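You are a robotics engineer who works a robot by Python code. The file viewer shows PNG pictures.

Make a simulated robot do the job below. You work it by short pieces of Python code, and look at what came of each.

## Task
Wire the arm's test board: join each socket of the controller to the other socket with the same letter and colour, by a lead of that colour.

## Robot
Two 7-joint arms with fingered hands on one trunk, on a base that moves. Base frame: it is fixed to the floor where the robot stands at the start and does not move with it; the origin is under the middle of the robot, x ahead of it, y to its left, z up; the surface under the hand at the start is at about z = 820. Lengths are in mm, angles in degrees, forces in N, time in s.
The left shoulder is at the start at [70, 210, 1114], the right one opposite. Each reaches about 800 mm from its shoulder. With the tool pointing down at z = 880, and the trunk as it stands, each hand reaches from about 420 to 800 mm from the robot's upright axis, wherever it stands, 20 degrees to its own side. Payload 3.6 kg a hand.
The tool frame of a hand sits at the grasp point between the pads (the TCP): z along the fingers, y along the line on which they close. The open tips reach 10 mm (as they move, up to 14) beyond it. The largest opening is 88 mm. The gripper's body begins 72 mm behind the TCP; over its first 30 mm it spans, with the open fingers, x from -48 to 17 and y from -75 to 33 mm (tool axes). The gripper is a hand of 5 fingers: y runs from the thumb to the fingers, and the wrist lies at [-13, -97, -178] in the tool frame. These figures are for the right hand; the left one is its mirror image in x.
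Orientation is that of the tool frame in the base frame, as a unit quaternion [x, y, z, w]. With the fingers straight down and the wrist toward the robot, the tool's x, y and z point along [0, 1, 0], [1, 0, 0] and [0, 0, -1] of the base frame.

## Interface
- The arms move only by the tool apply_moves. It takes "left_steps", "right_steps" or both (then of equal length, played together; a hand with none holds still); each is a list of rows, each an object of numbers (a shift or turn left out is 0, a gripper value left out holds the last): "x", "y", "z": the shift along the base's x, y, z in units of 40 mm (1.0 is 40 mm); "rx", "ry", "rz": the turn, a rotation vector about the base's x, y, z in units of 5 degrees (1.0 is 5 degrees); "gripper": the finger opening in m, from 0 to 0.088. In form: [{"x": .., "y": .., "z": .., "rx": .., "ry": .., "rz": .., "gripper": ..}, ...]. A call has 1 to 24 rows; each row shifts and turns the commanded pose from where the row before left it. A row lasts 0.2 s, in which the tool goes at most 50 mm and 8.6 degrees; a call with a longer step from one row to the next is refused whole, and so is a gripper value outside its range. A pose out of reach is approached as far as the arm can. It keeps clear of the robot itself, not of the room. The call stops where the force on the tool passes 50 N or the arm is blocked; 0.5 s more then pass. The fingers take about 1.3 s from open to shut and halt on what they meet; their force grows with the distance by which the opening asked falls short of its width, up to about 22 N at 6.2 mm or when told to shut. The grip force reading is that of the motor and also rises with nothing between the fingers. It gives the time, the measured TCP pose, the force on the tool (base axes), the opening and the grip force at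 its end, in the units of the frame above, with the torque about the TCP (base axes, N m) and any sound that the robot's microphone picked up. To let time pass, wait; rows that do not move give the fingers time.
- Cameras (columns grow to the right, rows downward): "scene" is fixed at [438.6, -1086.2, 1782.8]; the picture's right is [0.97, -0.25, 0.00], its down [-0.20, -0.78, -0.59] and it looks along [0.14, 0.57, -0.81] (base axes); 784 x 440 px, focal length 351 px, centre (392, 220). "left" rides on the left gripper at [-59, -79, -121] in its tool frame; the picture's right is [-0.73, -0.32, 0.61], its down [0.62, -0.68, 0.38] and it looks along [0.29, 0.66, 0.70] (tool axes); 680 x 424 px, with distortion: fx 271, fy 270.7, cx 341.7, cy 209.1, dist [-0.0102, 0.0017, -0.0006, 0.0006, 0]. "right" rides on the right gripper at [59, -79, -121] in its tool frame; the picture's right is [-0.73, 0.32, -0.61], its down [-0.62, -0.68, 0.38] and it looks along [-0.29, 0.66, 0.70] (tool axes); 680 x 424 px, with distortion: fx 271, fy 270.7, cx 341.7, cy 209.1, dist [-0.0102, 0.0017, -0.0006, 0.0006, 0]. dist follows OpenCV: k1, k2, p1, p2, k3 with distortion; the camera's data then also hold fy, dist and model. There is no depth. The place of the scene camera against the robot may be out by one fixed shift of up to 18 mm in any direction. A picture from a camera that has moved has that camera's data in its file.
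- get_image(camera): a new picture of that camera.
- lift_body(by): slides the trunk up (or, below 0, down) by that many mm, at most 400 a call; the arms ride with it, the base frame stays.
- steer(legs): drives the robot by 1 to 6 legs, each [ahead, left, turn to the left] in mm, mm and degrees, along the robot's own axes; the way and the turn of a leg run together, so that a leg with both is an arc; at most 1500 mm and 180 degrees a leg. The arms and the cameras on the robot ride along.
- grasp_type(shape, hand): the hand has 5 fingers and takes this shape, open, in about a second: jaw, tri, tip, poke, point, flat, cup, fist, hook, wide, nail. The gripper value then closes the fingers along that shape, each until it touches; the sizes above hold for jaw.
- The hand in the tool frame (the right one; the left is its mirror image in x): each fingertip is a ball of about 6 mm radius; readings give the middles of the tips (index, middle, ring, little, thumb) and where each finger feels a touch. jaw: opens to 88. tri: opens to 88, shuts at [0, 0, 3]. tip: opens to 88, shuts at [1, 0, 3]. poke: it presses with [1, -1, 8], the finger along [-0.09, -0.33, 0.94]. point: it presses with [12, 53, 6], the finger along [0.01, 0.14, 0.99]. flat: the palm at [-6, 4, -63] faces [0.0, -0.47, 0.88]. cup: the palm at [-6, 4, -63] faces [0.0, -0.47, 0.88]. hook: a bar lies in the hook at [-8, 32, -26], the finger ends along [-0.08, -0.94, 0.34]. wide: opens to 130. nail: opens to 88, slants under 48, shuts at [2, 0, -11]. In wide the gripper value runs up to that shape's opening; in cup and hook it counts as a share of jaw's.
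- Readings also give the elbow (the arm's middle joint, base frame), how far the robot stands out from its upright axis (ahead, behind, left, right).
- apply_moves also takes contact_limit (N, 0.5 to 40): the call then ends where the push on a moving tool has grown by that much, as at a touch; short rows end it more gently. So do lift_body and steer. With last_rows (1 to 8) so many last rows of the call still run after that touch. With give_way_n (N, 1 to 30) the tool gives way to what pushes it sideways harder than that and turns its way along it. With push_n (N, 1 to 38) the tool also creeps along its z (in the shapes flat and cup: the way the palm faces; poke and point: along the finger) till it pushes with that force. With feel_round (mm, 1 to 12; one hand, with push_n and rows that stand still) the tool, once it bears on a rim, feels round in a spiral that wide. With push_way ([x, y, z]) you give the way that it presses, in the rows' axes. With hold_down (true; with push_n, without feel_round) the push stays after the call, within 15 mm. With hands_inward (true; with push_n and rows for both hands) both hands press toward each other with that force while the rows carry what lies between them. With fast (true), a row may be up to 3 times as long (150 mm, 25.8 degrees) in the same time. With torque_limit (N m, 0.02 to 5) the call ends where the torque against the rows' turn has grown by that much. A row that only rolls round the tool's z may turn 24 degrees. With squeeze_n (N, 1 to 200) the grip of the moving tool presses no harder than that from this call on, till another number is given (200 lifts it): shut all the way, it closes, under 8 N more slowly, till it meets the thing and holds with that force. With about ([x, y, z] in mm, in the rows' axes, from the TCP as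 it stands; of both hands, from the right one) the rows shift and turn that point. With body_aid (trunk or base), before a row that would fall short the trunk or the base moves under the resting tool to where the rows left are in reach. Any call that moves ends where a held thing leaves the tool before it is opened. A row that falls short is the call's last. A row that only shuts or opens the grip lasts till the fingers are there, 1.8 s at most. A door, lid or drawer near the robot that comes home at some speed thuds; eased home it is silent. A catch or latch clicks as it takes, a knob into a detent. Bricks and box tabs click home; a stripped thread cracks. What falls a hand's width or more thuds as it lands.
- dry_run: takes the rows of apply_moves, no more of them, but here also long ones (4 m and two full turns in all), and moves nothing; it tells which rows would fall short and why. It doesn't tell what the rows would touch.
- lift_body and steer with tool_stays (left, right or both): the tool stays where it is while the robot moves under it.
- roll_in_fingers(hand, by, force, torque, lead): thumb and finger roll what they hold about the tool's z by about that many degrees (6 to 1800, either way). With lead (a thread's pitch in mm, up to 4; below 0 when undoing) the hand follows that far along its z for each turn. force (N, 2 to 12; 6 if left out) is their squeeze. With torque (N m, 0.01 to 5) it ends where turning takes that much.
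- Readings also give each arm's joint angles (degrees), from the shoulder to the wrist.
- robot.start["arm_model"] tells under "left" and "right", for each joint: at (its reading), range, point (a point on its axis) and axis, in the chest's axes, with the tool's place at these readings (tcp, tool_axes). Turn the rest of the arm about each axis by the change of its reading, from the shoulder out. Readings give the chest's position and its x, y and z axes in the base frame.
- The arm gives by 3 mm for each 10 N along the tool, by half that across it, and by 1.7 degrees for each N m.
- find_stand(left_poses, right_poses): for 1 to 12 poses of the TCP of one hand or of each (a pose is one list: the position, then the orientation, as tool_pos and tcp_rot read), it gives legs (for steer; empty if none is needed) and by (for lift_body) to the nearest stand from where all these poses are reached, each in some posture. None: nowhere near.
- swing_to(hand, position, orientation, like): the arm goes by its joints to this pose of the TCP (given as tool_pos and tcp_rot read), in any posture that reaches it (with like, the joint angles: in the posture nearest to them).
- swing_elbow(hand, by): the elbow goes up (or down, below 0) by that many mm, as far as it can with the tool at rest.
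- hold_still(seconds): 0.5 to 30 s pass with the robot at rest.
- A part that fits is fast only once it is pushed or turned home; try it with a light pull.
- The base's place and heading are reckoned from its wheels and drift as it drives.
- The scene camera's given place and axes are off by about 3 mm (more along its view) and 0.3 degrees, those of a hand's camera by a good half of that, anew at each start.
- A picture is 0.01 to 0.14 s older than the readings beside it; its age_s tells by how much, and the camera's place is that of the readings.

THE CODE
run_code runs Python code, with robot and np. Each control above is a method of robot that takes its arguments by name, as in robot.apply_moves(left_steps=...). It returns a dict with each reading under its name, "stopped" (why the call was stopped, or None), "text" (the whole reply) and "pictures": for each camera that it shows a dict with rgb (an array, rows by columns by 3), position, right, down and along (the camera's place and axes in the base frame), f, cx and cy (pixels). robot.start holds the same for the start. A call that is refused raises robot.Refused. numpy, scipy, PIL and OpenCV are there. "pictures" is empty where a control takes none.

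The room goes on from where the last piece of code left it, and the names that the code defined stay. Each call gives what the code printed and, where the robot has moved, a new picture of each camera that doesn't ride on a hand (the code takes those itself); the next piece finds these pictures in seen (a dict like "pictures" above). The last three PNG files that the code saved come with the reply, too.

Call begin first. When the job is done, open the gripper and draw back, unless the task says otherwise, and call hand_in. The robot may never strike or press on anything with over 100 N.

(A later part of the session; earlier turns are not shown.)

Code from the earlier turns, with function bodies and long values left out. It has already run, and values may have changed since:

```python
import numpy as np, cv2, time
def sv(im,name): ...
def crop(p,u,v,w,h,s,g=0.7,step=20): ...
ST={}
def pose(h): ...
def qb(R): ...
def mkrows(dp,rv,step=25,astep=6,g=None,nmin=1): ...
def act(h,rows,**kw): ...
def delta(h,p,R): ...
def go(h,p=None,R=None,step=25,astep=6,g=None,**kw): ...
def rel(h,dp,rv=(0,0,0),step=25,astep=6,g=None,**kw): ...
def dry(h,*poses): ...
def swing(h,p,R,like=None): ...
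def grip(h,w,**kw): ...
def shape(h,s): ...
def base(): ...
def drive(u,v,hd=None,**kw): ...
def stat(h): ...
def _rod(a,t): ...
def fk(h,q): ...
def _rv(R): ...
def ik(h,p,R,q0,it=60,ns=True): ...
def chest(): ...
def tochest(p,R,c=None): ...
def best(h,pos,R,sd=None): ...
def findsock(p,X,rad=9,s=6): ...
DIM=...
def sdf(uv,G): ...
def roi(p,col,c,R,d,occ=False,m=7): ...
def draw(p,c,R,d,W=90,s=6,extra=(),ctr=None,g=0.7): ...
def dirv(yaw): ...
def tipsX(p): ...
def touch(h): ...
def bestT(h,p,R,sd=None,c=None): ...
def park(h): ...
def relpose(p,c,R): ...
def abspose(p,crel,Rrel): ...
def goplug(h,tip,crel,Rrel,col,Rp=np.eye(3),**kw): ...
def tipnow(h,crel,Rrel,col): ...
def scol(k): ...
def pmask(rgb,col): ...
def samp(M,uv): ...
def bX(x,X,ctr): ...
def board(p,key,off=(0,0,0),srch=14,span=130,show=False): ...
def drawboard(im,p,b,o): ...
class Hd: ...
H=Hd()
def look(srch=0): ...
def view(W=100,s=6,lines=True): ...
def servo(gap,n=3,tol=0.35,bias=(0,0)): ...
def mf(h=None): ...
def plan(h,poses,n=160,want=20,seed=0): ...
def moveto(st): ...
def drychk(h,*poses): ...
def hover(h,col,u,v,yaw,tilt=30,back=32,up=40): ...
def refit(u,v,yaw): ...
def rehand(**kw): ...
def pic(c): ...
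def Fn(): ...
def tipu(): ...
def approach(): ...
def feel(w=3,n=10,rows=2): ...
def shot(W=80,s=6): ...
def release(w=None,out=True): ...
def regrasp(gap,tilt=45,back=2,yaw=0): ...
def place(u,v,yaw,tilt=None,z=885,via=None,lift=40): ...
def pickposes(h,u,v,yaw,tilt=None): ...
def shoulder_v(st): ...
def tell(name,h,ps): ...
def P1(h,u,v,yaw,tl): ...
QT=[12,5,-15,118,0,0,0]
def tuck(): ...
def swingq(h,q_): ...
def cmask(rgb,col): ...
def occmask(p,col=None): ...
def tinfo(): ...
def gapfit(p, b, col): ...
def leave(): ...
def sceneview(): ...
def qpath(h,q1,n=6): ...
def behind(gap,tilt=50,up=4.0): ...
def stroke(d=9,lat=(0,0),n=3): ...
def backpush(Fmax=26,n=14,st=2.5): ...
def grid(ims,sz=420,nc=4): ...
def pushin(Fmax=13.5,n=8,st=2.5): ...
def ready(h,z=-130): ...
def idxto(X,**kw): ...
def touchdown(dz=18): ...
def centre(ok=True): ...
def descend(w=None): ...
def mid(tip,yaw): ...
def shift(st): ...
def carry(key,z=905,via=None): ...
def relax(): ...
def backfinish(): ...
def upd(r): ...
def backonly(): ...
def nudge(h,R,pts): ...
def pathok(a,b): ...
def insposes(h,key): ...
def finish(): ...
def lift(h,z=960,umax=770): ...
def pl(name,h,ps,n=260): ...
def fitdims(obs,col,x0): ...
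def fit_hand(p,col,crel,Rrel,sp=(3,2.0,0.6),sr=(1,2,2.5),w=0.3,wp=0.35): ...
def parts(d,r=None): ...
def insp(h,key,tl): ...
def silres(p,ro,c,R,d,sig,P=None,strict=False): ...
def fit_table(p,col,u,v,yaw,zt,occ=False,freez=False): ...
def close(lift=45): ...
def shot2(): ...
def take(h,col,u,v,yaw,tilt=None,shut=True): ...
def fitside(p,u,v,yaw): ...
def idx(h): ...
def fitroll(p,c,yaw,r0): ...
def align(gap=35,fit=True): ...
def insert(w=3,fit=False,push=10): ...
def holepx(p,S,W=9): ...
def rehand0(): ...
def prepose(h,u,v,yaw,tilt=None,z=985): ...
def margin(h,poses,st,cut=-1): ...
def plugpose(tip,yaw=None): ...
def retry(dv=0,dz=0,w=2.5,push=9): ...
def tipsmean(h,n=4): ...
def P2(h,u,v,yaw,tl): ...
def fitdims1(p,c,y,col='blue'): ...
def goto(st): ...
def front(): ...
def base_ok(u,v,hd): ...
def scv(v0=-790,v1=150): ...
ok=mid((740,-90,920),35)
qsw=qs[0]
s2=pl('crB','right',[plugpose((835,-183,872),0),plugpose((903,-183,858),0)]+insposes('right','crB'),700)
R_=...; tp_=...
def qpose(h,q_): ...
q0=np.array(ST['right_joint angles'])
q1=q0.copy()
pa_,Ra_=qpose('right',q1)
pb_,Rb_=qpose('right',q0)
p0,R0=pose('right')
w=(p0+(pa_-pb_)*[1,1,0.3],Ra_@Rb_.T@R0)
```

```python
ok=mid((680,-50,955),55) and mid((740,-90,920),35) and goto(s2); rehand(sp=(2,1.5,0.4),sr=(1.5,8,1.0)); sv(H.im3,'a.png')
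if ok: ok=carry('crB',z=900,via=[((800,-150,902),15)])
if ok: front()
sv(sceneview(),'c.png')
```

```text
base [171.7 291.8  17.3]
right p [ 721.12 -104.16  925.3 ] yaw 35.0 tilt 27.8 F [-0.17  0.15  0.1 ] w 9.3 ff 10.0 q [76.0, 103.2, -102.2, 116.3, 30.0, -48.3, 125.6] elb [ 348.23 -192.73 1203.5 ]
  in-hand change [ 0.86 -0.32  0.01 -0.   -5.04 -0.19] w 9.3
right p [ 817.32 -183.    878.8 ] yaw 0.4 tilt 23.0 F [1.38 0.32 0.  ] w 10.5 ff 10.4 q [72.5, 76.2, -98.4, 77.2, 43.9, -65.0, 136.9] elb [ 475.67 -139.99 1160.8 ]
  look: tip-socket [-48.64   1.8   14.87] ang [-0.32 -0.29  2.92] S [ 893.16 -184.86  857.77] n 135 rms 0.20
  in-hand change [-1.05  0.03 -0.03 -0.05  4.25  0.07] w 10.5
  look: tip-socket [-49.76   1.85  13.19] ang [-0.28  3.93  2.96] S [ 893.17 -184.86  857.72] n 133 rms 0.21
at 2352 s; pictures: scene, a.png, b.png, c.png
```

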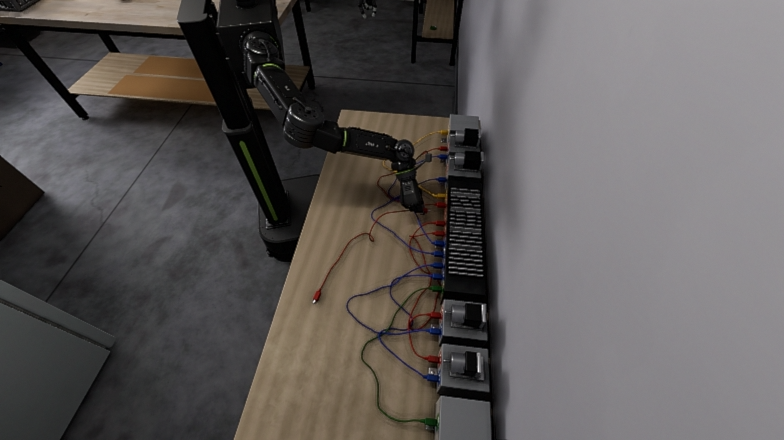

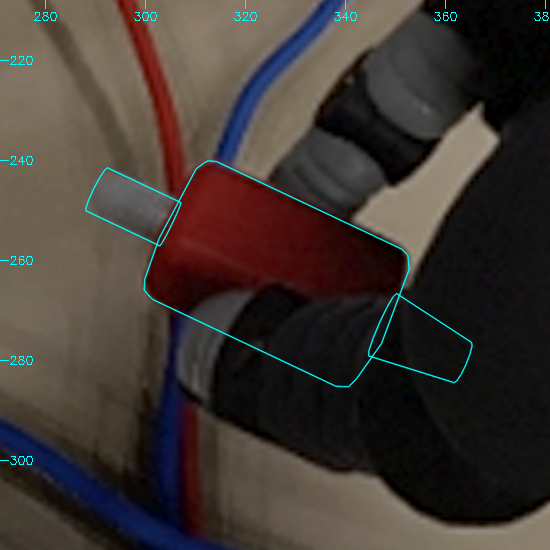

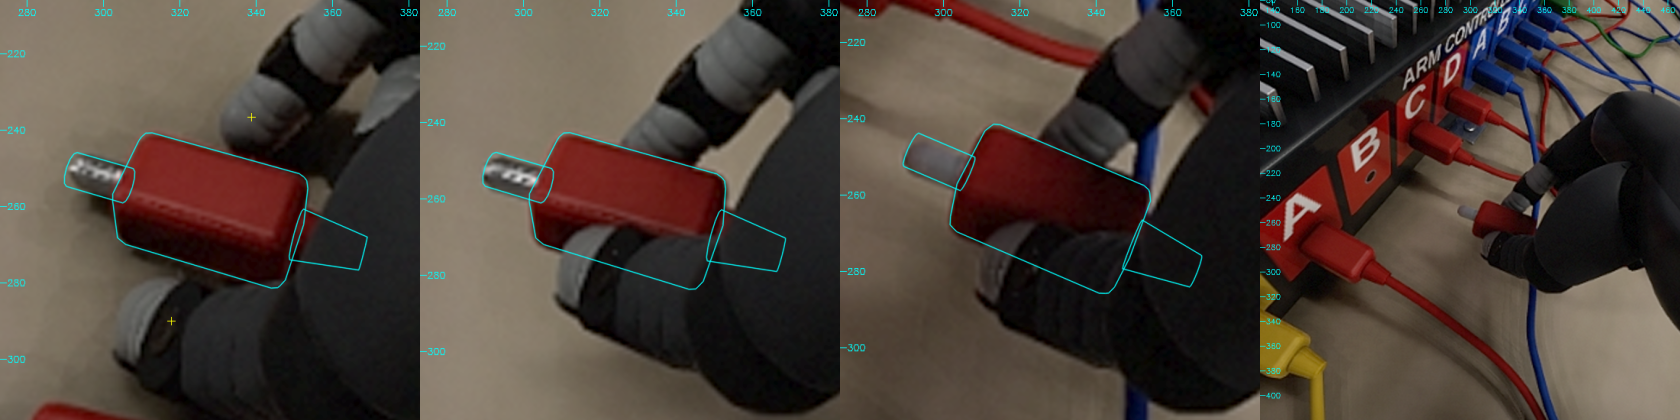

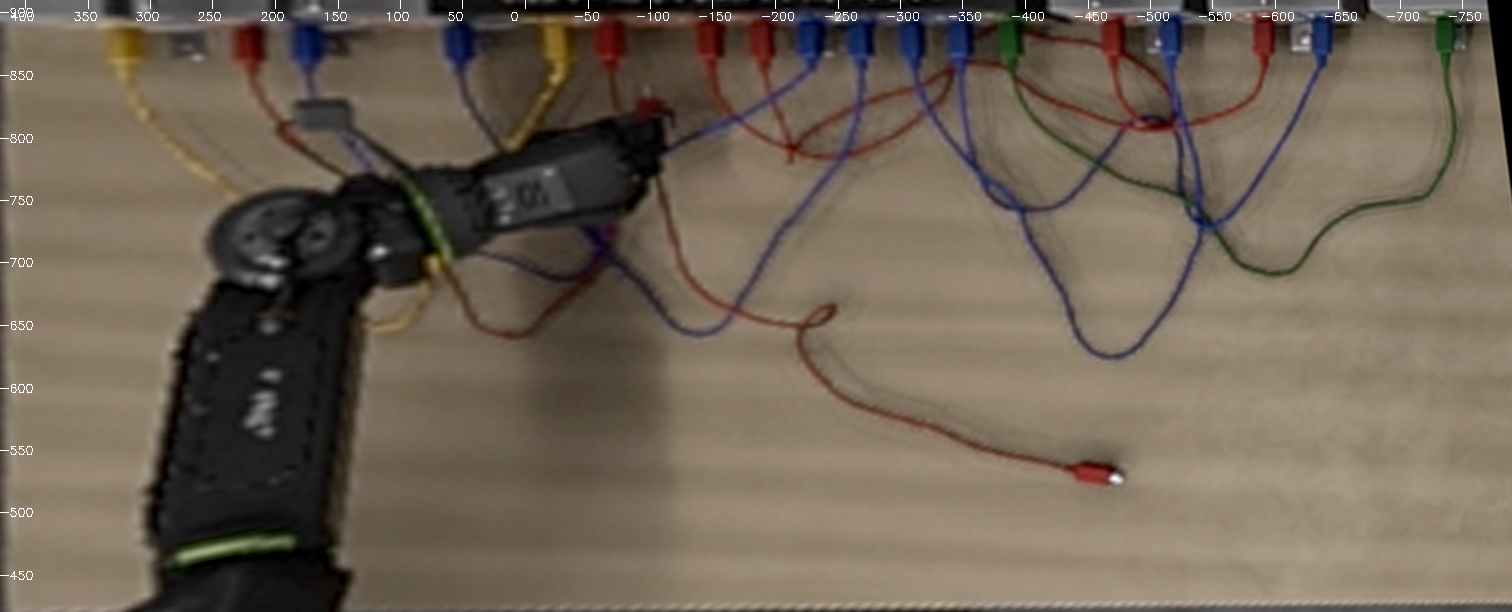

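```python
print(stat() if callable(stat) else stat)
print(H.h,H.col,H.key,H.off)
insert(w=3.5,push=9)
```

```text
Traceback (most recent call last):
  File "code230", line 1, in <module>
    print(stat() if callable(stat) else stat)
          ~~~~^^
TypeError: stat() missing 1 required positional argument: 'h'
at 2352 s; pictures: none, as the robot has not moved
```

```python
print(H.h,H.col,H.key,H.off)
stat('right')
insert(w=3.5,push=9)
```

```text
right red crB [ -4.83 -42.12  -4.28]
right p [ 817.32 -183.    878.8 ] yaw 0.4 tilt 23.0 F [1.38 0.32 0.  ] w 10.5 ff 10.4 q [72.5, 76.2, -98.4, 77.2, 43.9, -65.0, 136.9] elb [ 475.67 -139.99 1160.8 ]
  look: tip-socket [-28.04  -0.41   0.27] ang [ 0.34 -0.02 -1.36] S [ 891.38 -183.88  858.69] n 80 rms 0.32
  approach: S [array([ 891.38, -183.88,  858.69])] to go [15.02  0.08 -0.64]
  touch True tip-S [ 2.83 -1.24 -0.16] F [-0.8   1.1  -0.52] ff 14.4 None
  feel: 17.4s None went [array([ 3.56, -1.4 ,  0.9 ])] tip-S [ 7.51 -0.64  1.67] F [-5.56  2.03  0.18] ff 21.8 None
at 2377 s; pictures: scene, a.png
```

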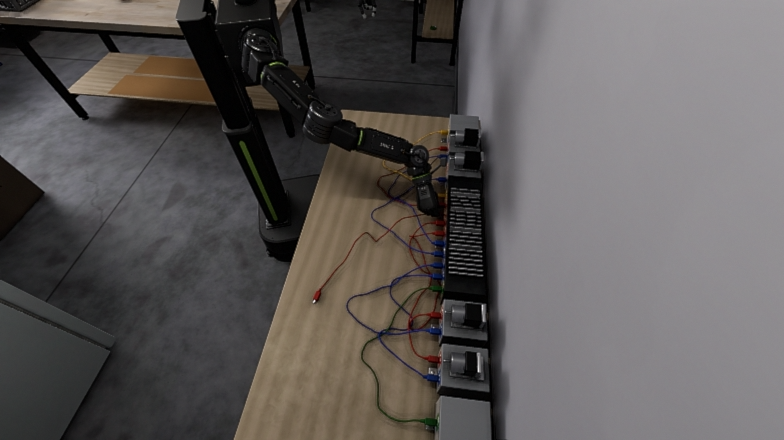

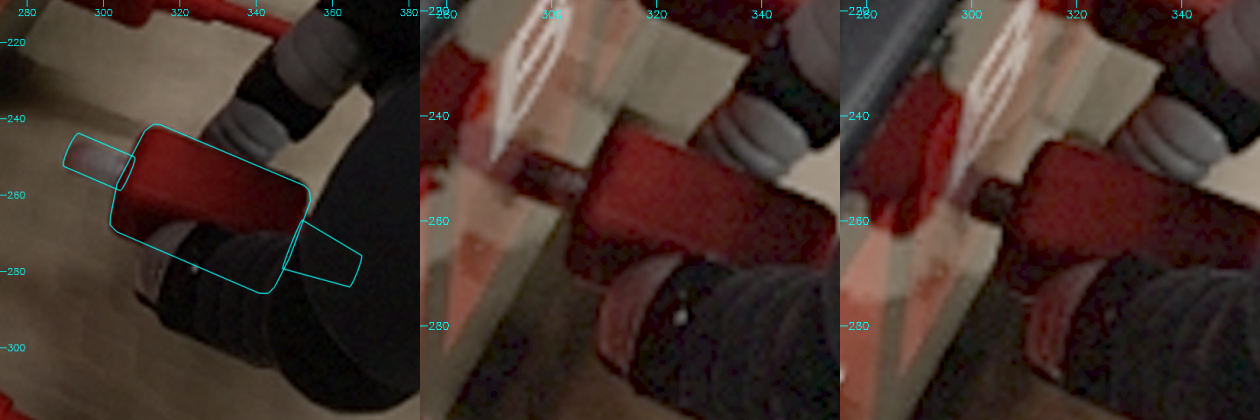

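```python
import inspect
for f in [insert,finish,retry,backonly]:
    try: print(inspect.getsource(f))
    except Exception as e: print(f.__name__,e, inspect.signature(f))
p=pic('right'); 
from PIL import Image
Image.fromarray(p['rgb']).resize((1360,848),Image.LANCZOS).save('a.png')
```

```text
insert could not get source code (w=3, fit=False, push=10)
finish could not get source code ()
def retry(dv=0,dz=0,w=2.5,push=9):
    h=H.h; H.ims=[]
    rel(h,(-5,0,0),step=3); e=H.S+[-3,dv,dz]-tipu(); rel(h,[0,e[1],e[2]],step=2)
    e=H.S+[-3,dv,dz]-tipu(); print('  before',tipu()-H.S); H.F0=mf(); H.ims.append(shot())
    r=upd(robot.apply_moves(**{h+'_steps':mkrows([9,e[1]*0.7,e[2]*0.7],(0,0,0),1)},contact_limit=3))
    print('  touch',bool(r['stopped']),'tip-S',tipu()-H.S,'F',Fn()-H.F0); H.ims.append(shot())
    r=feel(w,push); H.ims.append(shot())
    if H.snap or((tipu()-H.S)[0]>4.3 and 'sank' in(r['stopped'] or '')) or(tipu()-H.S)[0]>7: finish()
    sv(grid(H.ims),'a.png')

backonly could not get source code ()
at 2377 s; pictures: a.png
```

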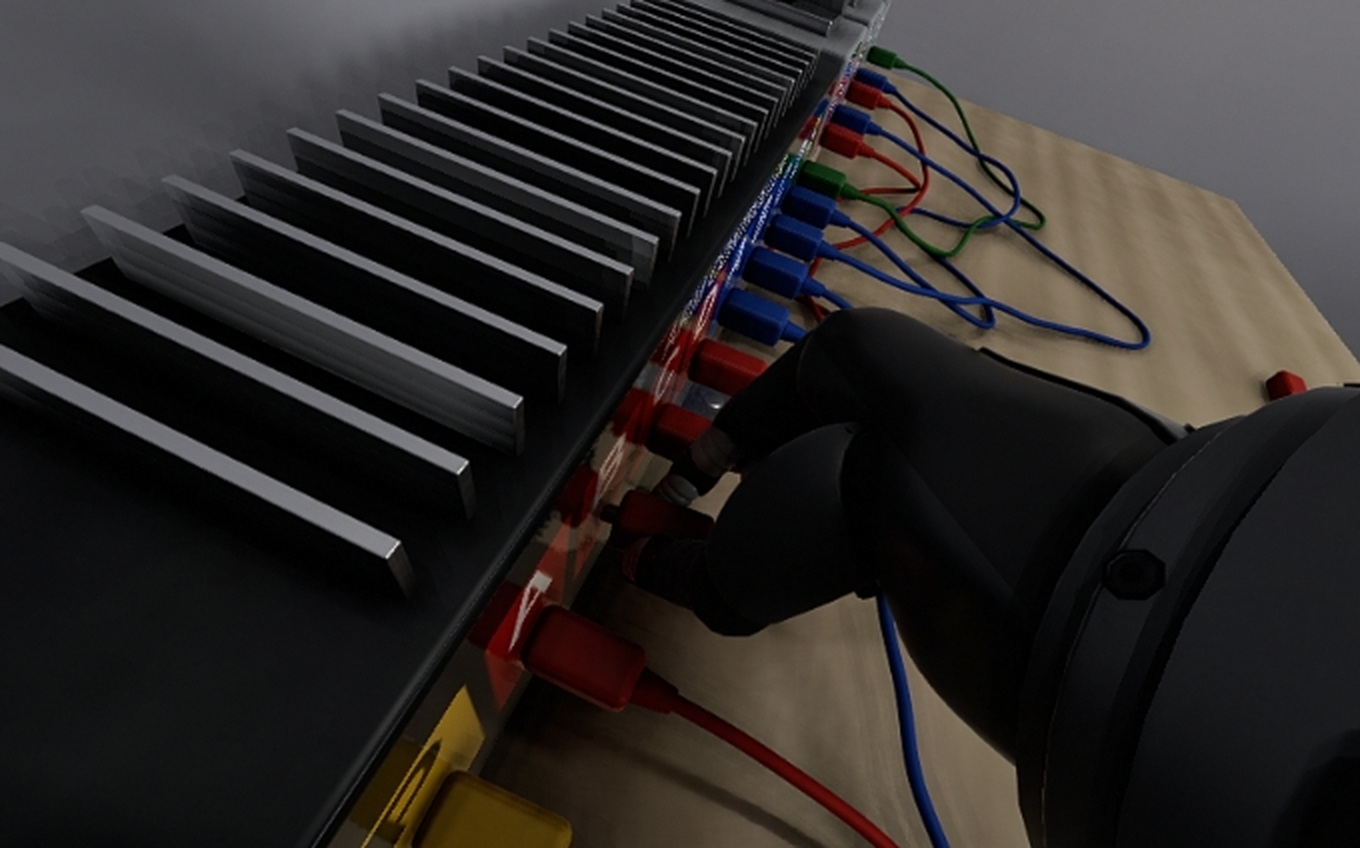

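```python
H.ims=[]; finish(); sv(grid(H.ims),'a.png')
```

```text
[ 7.9 -0.8  1.7] F [-7.9  1.7 -0.3] skew 1.0  
    [ 8.3 -2.2  0.9] F [-12.1   3.2   0.1] skew 0.9  
    [10.8 -2.3  2. ] F [-15.2   3.8  -0.5] skew 2.8  
  ! heard: snap
  eased F [-0.45  1.03 -0.92] tip-S [10.27  1.11 -0.24]
  released: gap -0.5
  RESULT crB snap None gap -0.5
at 2387 s; pictures: scene, a.png
```

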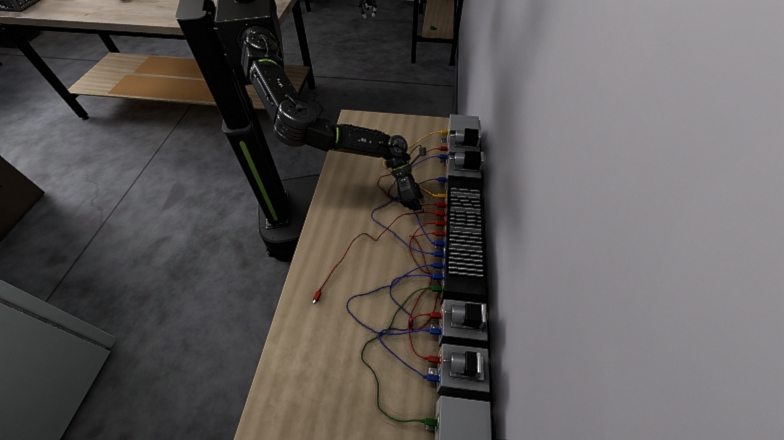

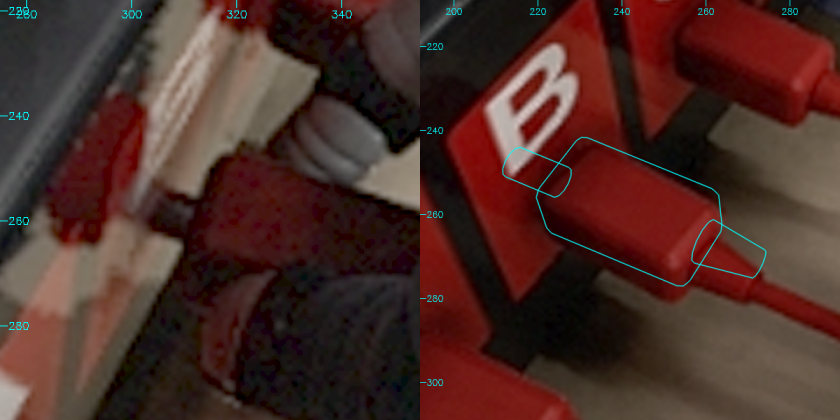

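```python
print(base()); stat('right'); stat('left')
sceneview()
```

```text
(np.float64(171.64442815919506), np.float64(291.8504587659628), np.float64(17.299999999999997))
right p [ 816.43 -184.85  904.2 ] yaw 0.1 tilt 29.9 F [-0.24  0.34 -0.9 ] w 25.5 ff 0.0 q [66.7, 80.0, -92.3, 82.8, 37.3, -62.9, 144.4] elb [ 456.23 -150.94 1181.4 ]
left p [ 568.63  684.26 1082.2 ] yaw -63.1 tilt 24.9 F [ 0.07 -0.72 -0.2 ] w 24.3 ff 0.1 q [79.4, 80.0, -73.1, 123.8, 72.3, -57.0, 67.0] elb [ 169.09  821.   1207.4 ]
at 2387 s; pictures: none, as the robot has not moved
```

```python
lift('right',1000)
ready('right')
stat('right')
r_=scv(-790,330)
print(type(r_))
if r_ is not None:
    try: sv(r_,'a.png')
    except Exception as e: print(e)
```

```text
right p [ 717.5   186.56 1083.2 ] yaw 97.1 tilt 24.9 F [-0.93  0.17 -0.2 ] w 25.5 ff 0.0 q [75.8, 79.8, -69.3, 123.9, 72.2, -57.5, 66.5] elb [ 462.69 -151.52 1200.9 ]
right p [ 717.5   186.56 1083.2 ] yaw 97.1 tilt 24.9 F [-0.93  0.17 -0.2 ] w 25.5 ff 0.0 q [75.8, 79.8, -69.3, 123.9, 72.2, -57.5, 66.5] elb [ 462.69 -151.52 1200.9 ]
<class 'numpy.ndarray'>
at 2391 s; pictures: scene, a.png
```

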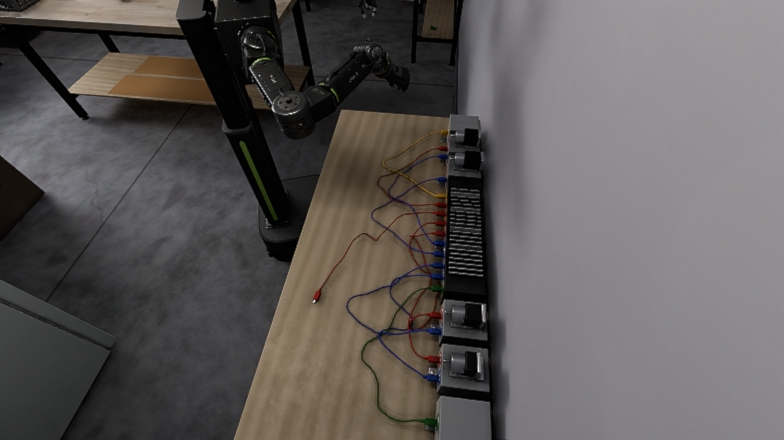

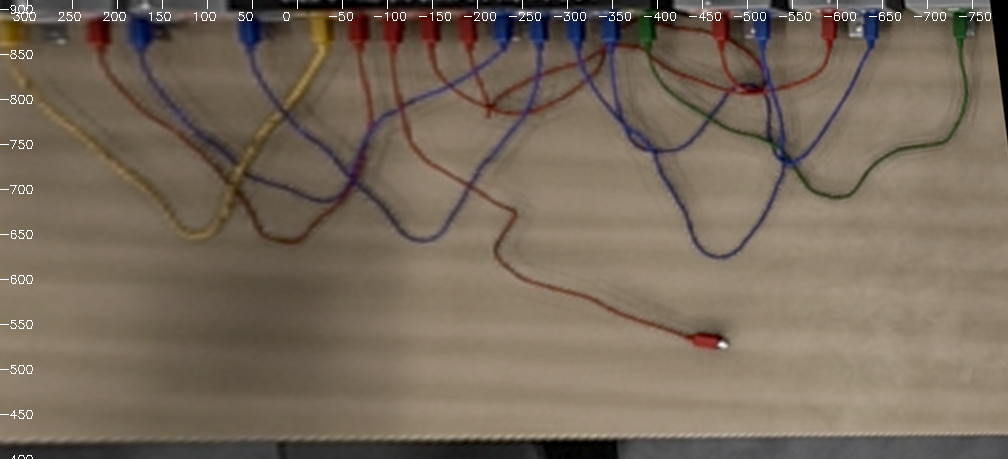

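```python
pp_=pickposes('left',520,-482,-97); ip_=insposes('left','drB')
s1=pl('pick','left',pp_); s2=pl('ins','left',ip_); s3=pl('both','left',pp_+ip_)
print(s1,s2,s3)
for st_ in [(130,-560,0),(130,-560,-10),(130,-560,10),(130,-480,0),(180,-560,0),(100,-620,0),(130,-620,10)]:
    print(st_,margin('left',pp_,st_),margin('left',ip_,st_))
```

```text
pick left [  34. -294.   10.] m 16 True
ins left [ 207. -486.   -1.] m 17 True
both left [172. 292.  17.] m -1 False
[  33.53 -294.42   10.49] [ 206.81 -485.8    -0.6 ] [171.64 291.85  17.3 ]
(130, -560, 0) (np.float64(17.76206356955828), [array([ 39.91,  65.  , -79.11, 126.24,  22.01, -28.77,  91.01]), array([ 33.83,  57.07, -78.03, 120.8 ,  13.2 , -30.11,  94.17])]) (-1, None)
(130, -560, -10) (np.float64(12.306293986125354), [array([ 29.17,  77.71, -74.49, 131.69,   2.59, -26.28, 112.16]), array([ 24.81,  68.37, -74.18, 126.23,  -3.91, -29.47, 113.48])]) (-1, None)
(130, -560, 10) (np.float64(24.443749327638386), [array([ 48.09,  52.32, -83.85, 119.56,  34.16, -30.64,  78.16]), array([ 41.6 ,  45.65, -82.91, 114.25,  25.35, -30.73,  81.13])]) (-1, None)
(130, -480, 0) (-1, None) (-1, None)
(180, -560, 0) (np.float64(9.77413223058224), [array([ 32.54,  69.21, -78.55, 134.23,   9.11, -31.03,  99.48]), array([ 27.09,  60.49, -78.26, 128.27,   1.37, -33.07, 101.43])]) (-1, None)
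(100, -620, 0) (np.float64(25.38436000922694), [array([ 46.7 ,  71.13, -83.11, 118.62,  43.27, -17.51,  72.54]), array([ 37.87,  63.68, -78.59, 114.65,  29.51, -19.07,  81.05])]) (-1, None)
(130, -620, 10) (np.float64(26.358382880734524), [array([ 51.08,  61.09, -86.16, 117.64,  49.03, -22.08,  64.08]), array([ 42.97,  54.48, -83.15, 113.54,  37.08, -22.67,  70.41])]) (-1, None)
at 2391 s; pictures: none, as the robot has not moved
```

```python
print(pathok(base(),(130,-240,0)))
moveto((130,-240,0)); print(base())
swingq('right',[50,45,-50,100,40,-20,20]); swingq('right',QT); r=upd(robot.swing_elbow(hand='right',by=-260))
print(r['text'][-900:])
```

```text
True
  base [ 125.  -242.3   -0.9]
(np.float64(125.02414675651323), np.float64(-242.28578730046434), np.float64(-0.9000000000000021))
right p [ 769.78 -366.71 1080.4 ] yaw 123.8 tilt -3.9 F [-0.24 -0.2  -0.3 ] w 25.5 ff 0.1 q [51.0, 45.7, -51.6, 100.9, 37.3, -19.9, 23.6] elb [ 376.07 -658.69 1085.1 ]
[667.0, 267.0, 576.0, 492.0]
right p [ 683.7  -327.94 1175.3 ] yaw 103.3 tilt -8.0 F [ 0.8  -0.12  0.1 ] w 25.5 ff 0.0 q [71.6, 46.9, -95.3, 118.4, -67.6, -69.5, 112.0] elb [ 404.35 -659.32 1139.  ]
[573.0, 267.0, 576.0, 478.0]
.5], [0.4, -19.4, 2.8]]
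left_joint angles: [79.4, 80.0, -73.1, 123.9, 72.2, -57.1, 67.1]
left_elbow: [359.6, 143.0, 1207.4]
right_tool_pos: [515.4, -555.0, 1173.6]
right_tcp_rot: [0.494, 0.495, 0.43, 0.571]
right_ft_force: [0.3, 0.2, 0.9]
right_ft_torque: [0.0, 0.0, 0.0]
right_gripper_width: 25.5
right_finger_force: 0.1
right_shape: tip
right_fingertips: [[0.3, 17.3, 3.0], [-7.3, -2.5, -39.9], [-21.3, -5.6, -46.1], [-29.5, -7.8, -51.6], [0.0, -18.3, 2.0]]
right_joint angles: [13.9, 11.1, -19.6, 118.3, -86.4, -6.5, 89.9]
right_elbow: [88.7, -574.7, 922.8]
right hand out of reach, approached as far as the arm can: row 1
trunk travel left (down, up): [-749.0, 191.0]
robot x, y, heading: [28.0, -271.3, -22.3]
stands out: [574.0, 267.0, 576.0, 321.0]
chest position: [31.3, -268.5, 1212.7]
chest axes: [[0.926, -0.3776, -0.0021], [0.3776, 0.926, -0.0008], [0.0023, -0.0001, 1.0]]
stops so far: 2
at 2402 s; pictures: scene
```

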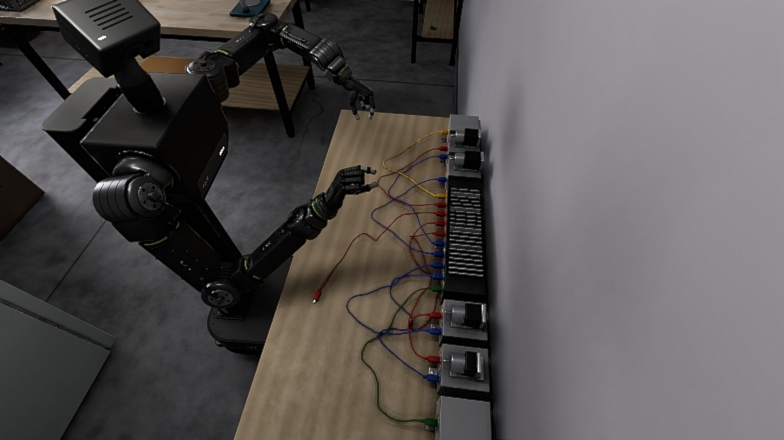

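```python
print(pathok(base(),(130,-560,10)))
moveto((130,-560,10)); print(base())
prepose('left',520,-482,-97)
stat('left'); stat('right')
p=pic('left'); Image.fromarray(p['rgb']).resize((1360,848),Image.LANCZOS).save('a.png')
```

```text
True
  base [ 129.7 -551.1    9.4]
(np.float64(129.713167929041), np.float64(-551.0632849916717), np.float64(9.399999999999999))
  prepose m 12 low 985 umax 574 vmin -453 [ 66.  56. -84. 132.  47. -42.  84.]
left p [ 522.84 -450.81  984.5 ] yaw -97.1 tilt 37.8 F [ 0.74 -0.25 -0.1 ] w 24.3 ff 0.0 q [66.6, 56.5, -85.4, 132.7, 45.9, -41.2, 84.2] elb [ 298.7  -66.6 1139.5]
left p [ 522.84 -450.81  984.5 ] yaw -97.1 tilt 37.8 F [ 0.74 -0.25 -0.1 ] w 24.3 ff 0.0 q [66.6, 56.5, -85.4, 132.7, 45.9, -41.2, 84.2] elb [ 298.7  -66.6 1139.5]
right p [ 693.6  -538.77 1175.4 ] yaw 113.6 tilt -8.0 F [0.47 0.72 1.2 ] w 25.5 ff 0.0 q [13.6, 10.9, -19.5, 118.4, -88.2, -6.4, 91.6] elb [ 336.45 -779.05  924.1 ]
at 2406 s; pictures: scene, a.png
```

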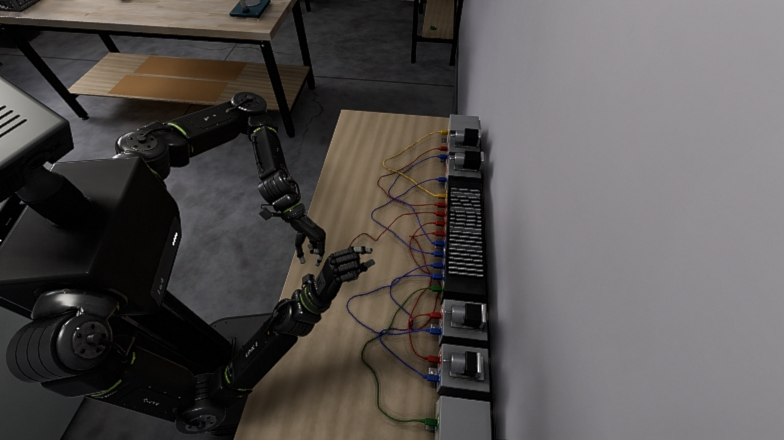

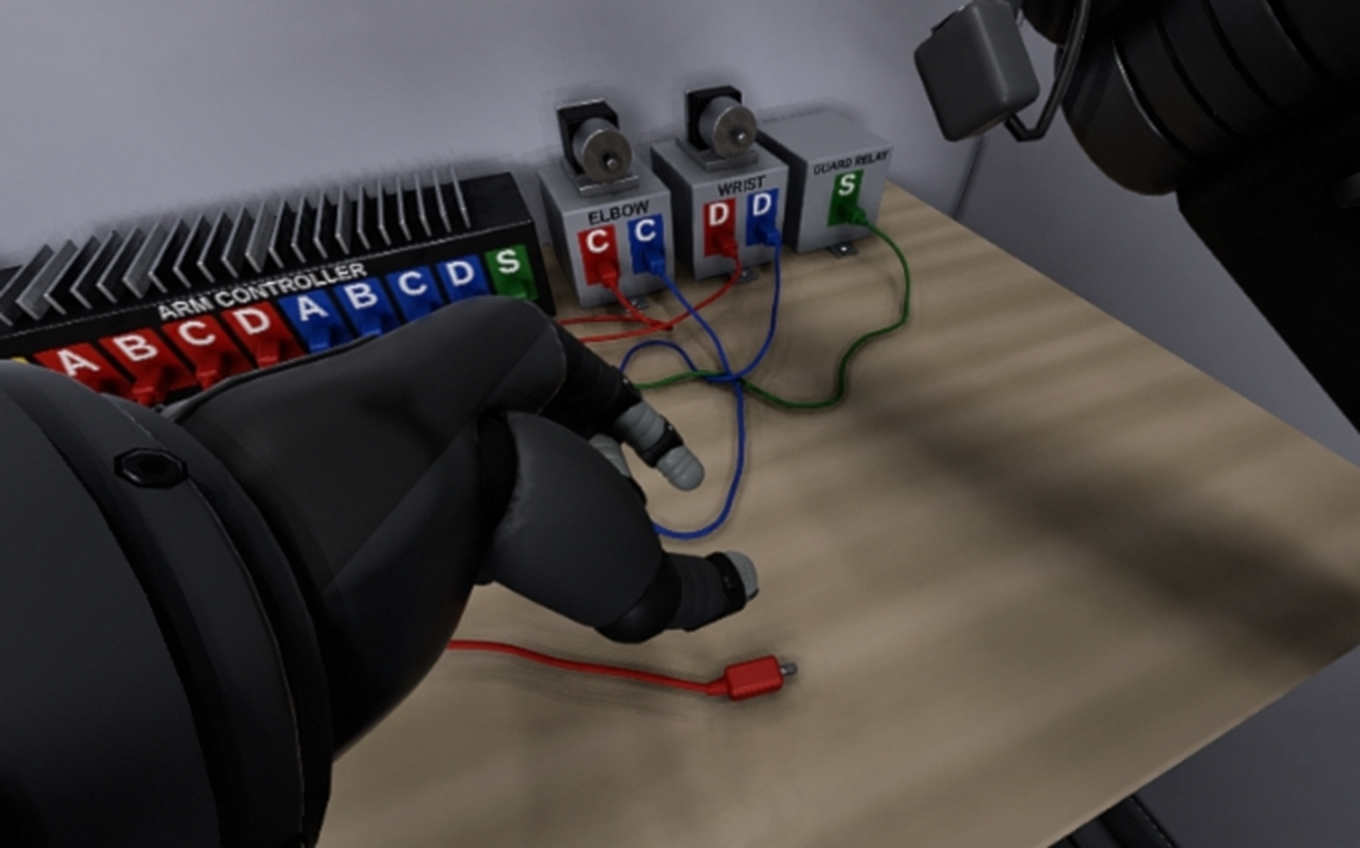

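```python
take('left','red',520,-482,-97,shut=False)
```

```text
plug [ 520.8  -475.96  828.9 ] yaw -103.0 e 0.04
left p [ 523.03 -449.12  869.2 ] yaw -97.2 tilt 37.9 F [-0.61  0.19 -0.3 ] w 25.2 ff 0.1 q [51.9, 52.4, -89.0, 120.0, 29.2, -29.6, 84.8] elb [ 289.61  -83.7  1083.7 ]
  off left [-1.9   2.87 -2.  ] [ 0.05 -0.02 -0.43]
  down: touch True tips z 828.0 827.8 plug-pinch [4.07 1.74 0.16] dyaw -1.0 e 0.06
  down: touch True tips z 828.6 828.4 plug-pinch [ 2.76 -0.85  0.09] dyaw 0.8 e 0.06
at 2415 s; pictures: scene, a.png
```

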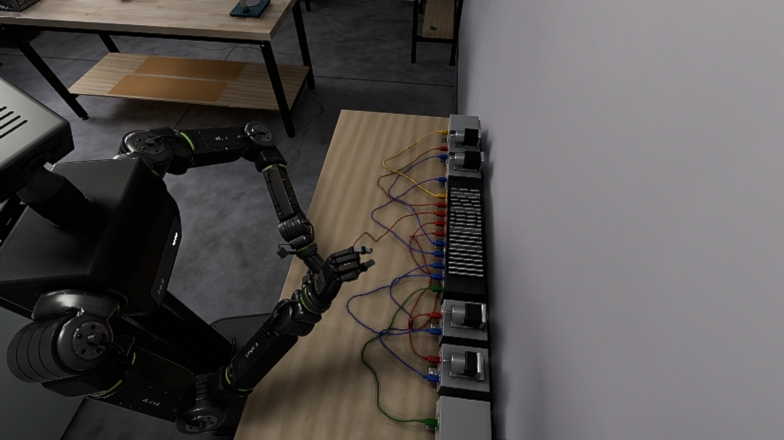

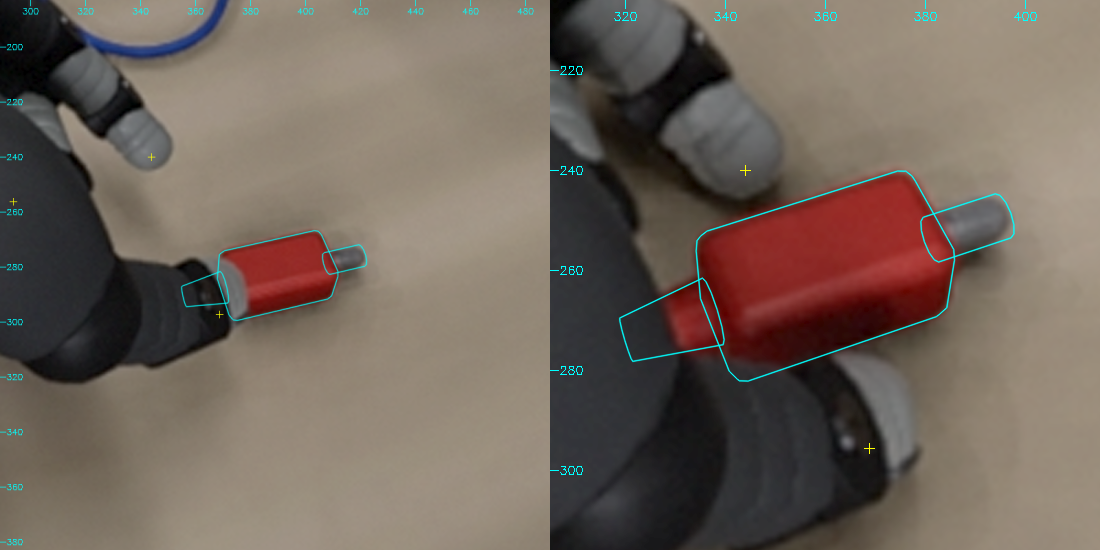

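```python
a_=np.radians(-103); d_=np.array([np.cos(a_),np.sin(a_),0])*1.6
rel('left',(0,0,2),step=2); rel('left',d_,step=2); rel('left',(0,0,-2),step=1)
stat('left')
close(); H.pk=[H.im2,H.im3]
sv(grid(H.pk),'a.png')
```

```text
left p [ 520.97 -476.46  830.9 ] yaw -103.1 tilt 38.1 F [-0.95 -0.59  0.1 ] w 25.2 ff 0.0 q [50.8, 46.3, -92.5, 112.2, 31.4, -24.0, 77.9] elb [ 305.28 -105.59 1064.4 ]
  shut: w 5.3 ff 22.3 22.3 [[-1.5, 5.4, 4.1], None, None, None, [1.1, -9.1, 3.5]]
  too narrow, opened
at 2420 s; pictures: scene, a.png
```

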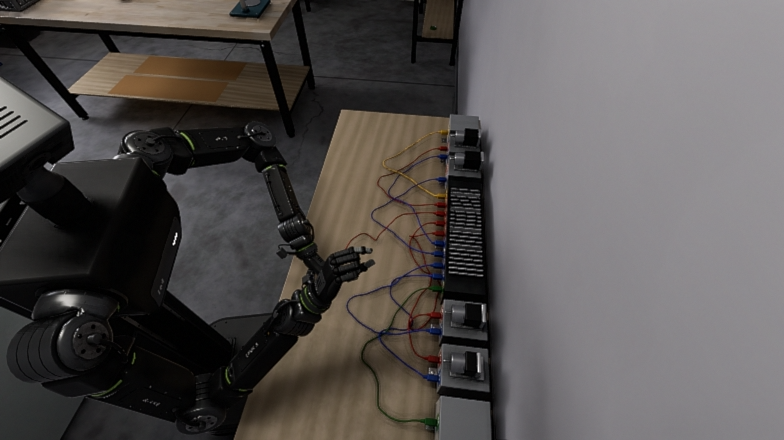

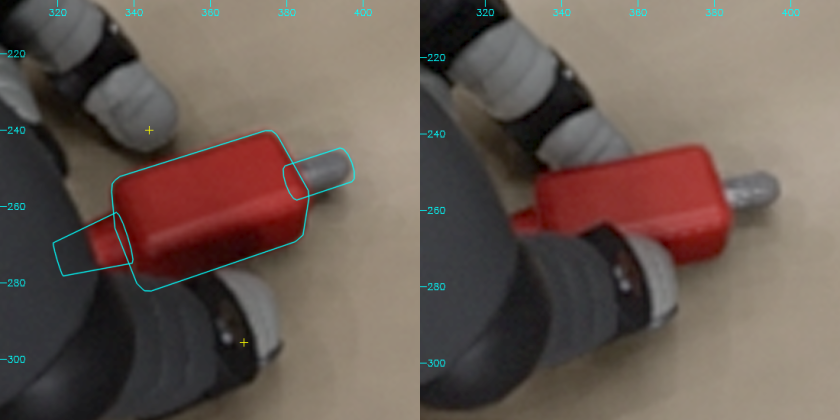

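```python
stat('left')
p=pic('left'); i1=crop(p,355,265,140,120,5)
rel('left',(0,0,30),step=8)
p=pic('left'); i2=crop(p,375,275,140,120,5)
sv(grid([i1,i2]),'a.png')
```

```text
left p [ 520.97 -476.46  830.6 ] yaw -103.1 tilt 38.1 F [ 0.45 -0.04 -0.3 ] w 28.9 ff 0.0 q [50.7, 46.3, -92.5, 112.2, 31.4, -24.0, 77.9] elb [ 308.99 -103.28 1063.1 ]
Traceback (most recent call last):
  File "code241", line 5, in <module>
    sv(grid([i1,i2]),'a.png')
       ~~~~^^^^^^^^^
cv2.error: OpenCV(4.12.0) :-1: error: (-5:Bad argument) in function 'resize'
> Overload resolution failed:
>  - src is not a numerical tuple
>  - Expected Ptr<cv::UMat> for argument 'src'
at 2422 s; pictures: scene
```

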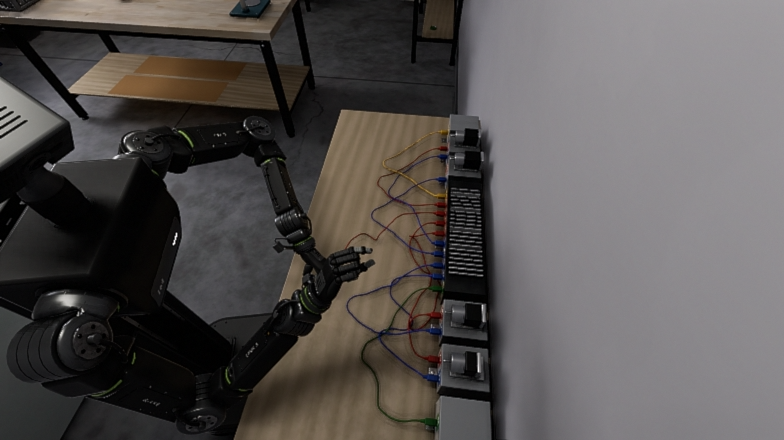

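```python
print(type(i1),len(i1))
sv(grid([i1[0],i2[0]]),'a.png')
print(fit_table(p,'red',521,-476,-100,822))
```

```text
<class 'tuple'> 2
(array([ 526.64, -483.91,  828.89]), np.float64(-110.79319320325001), np.float64(0.5832607749488304))
at 2422 s; pictures: a.png
```

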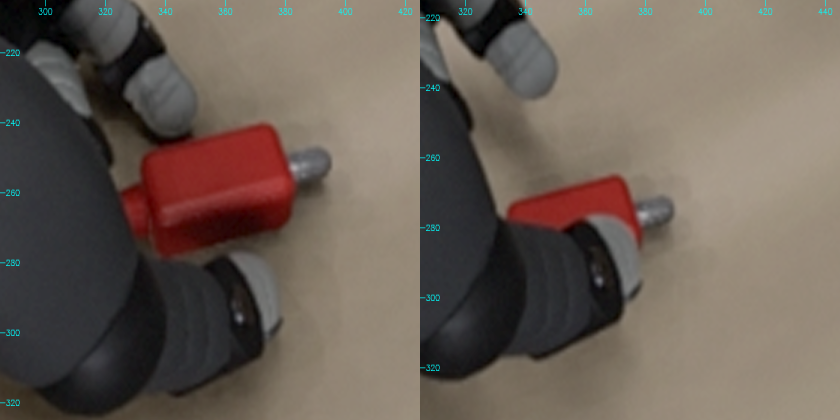

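```python
rel('left',(0,0,60),step=15)
take('left','red',522,-476,-104,shut=False)
```

```text
plug [ 521.02 -478.83  828.9 ] yaw -108.3 e 0.05
left p [ 531.03 -444.59  869.6 ] yaw -104.6 tilt 37.6 F [ 0.07 -0.72  0.2 ] w 28.7 ff 0.0 q [59.6, 52.0, -95.3, 115.6, 45.8, -22.6, 68.3] elb [ 299.62  -83.21 1105.1 ]
  down: touch True tips z 830.0 830.4 plug-pinch [-1.12  0.25  1.83] dyaw -1.6 e 0.08
at 2430 s; pictures: scene, a.png
```

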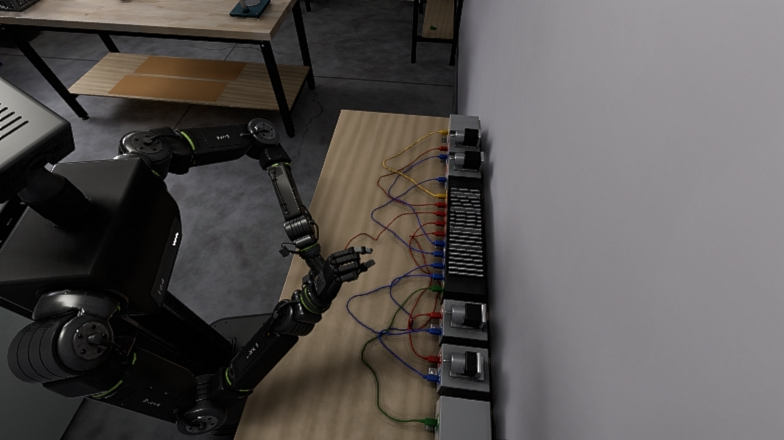

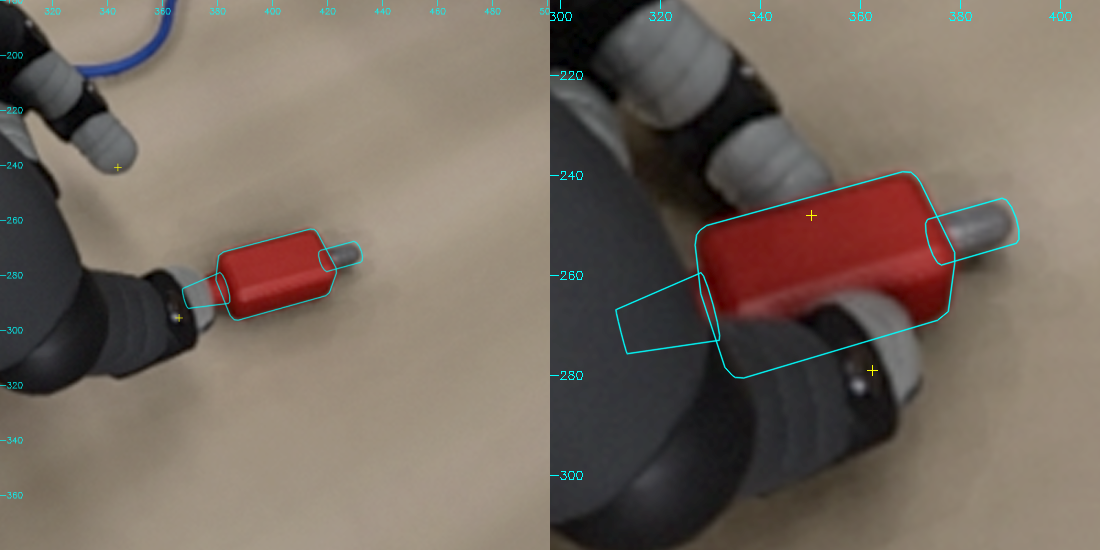

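```python
stat('left')
r=upd(robot.hold_still(seconds=0.5))
print({k:v for k,v in r.items() if k.startswith('left') and k not in('left_joint angles',)})
p=pic('left'); sv(grid([crop(p,355,265,140,120,5)[0]]),'a.png')
import dis
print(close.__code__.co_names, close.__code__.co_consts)
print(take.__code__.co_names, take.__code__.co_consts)
```

```text
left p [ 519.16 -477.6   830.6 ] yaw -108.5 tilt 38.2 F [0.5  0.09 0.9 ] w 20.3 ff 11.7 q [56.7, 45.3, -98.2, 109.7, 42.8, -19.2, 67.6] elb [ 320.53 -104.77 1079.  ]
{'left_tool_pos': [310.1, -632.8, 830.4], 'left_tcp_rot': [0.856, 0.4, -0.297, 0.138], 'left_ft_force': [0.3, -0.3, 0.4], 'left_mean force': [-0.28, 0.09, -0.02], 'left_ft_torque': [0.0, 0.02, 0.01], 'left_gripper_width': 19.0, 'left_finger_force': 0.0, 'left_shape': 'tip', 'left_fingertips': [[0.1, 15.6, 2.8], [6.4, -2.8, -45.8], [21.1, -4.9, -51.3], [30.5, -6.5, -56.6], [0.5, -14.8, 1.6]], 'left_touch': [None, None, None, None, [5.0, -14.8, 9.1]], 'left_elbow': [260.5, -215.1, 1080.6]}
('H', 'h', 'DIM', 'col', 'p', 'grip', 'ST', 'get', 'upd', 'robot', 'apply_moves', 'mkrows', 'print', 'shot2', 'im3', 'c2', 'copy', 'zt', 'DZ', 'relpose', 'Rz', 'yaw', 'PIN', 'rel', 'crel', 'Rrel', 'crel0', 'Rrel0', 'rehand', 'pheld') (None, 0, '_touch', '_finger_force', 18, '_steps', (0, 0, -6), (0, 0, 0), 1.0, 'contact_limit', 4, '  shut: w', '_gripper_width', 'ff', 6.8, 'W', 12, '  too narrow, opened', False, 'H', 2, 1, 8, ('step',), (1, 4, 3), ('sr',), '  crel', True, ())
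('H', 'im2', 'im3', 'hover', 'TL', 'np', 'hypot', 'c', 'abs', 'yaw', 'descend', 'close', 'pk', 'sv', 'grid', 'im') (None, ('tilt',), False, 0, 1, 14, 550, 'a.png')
at 2431 s; pictures: scene, a.png
```

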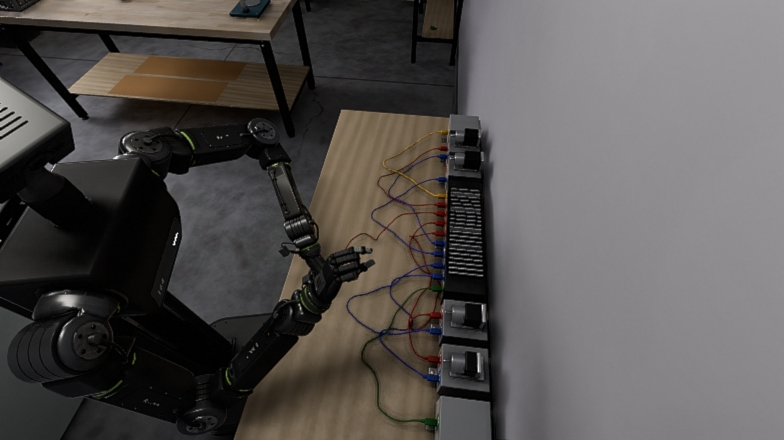

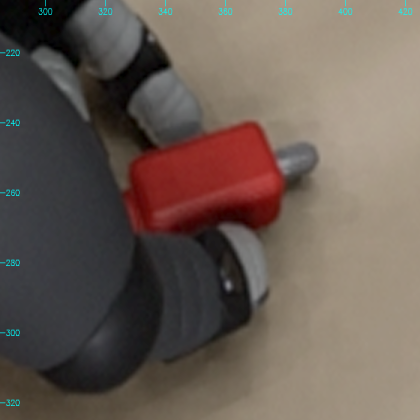

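```python
import dis,io
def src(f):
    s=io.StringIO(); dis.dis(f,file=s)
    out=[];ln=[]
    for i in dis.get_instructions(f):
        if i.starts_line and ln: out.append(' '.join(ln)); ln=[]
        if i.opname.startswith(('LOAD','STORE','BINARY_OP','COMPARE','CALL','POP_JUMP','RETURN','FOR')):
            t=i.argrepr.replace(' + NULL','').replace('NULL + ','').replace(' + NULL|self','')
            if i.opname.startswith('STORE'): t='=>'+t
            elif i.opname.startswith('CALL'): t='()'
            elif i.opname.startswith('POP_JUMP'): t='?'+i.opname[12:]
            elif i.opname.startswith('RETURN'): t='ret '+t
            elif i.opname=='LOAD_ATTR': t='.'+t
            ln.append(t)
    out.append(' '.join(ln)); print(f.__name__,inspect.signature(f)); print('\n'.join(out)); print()
src(descend); src(close); src(grip); print(DIM)
```

```text
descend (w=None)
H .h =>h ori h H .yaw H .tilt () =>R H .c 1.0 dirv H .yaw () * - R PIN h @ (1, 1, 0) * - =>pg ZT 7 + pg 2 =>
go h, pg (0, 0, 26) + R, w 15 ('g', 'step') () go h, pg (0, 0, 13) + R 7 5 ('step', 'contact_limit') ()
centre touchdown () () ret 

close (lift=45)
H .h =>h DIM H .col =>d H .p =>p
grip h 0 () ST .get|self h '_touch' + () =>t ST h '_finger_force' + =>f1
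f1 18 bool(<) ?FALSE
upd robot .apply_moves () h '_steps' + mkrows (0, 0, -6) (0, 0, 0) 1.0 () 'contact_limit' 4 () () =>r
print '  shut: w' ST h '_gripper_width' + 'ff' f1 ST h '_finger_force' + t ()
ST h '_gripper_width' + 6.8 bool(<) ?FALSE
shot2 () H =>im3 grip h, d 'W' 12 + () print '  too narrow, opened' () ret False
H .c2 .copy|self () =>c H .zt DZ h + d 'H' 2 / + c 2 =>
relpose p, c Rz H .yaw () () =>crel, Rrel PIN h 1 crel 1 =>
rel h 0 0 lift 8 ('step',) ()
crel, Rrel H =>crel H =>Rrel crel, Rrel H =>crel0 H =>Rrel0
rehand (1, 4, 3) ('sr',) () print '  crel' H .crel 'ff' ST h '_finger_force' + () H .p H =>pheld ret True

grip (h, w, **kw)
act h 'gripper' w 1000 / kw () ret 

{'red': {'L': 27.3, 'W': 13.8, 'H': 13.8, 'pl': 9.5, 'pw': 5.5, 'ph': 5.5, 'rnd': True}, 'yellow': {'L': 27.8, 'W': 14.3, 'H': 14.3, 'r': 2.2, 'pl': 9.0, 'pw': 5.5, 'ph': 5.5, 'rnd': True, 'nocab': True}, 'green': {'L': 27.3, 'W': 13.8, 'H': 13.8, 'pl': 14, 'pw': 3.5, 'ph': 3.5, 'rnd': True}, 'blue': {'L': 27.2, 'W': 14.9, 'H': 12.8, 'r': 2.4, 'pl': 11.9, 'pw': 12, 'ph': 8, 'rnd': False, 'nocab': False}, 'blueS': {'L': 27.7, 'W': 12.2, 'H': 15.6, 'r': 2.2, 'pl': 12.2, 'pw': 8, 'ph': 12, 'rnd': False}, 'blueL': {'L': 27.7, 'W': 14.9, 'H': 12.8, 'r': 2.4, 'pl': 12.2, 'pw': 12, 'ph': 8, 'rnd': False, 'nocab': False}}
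at 2431 s; pictures: none, as the robot has not moved
```

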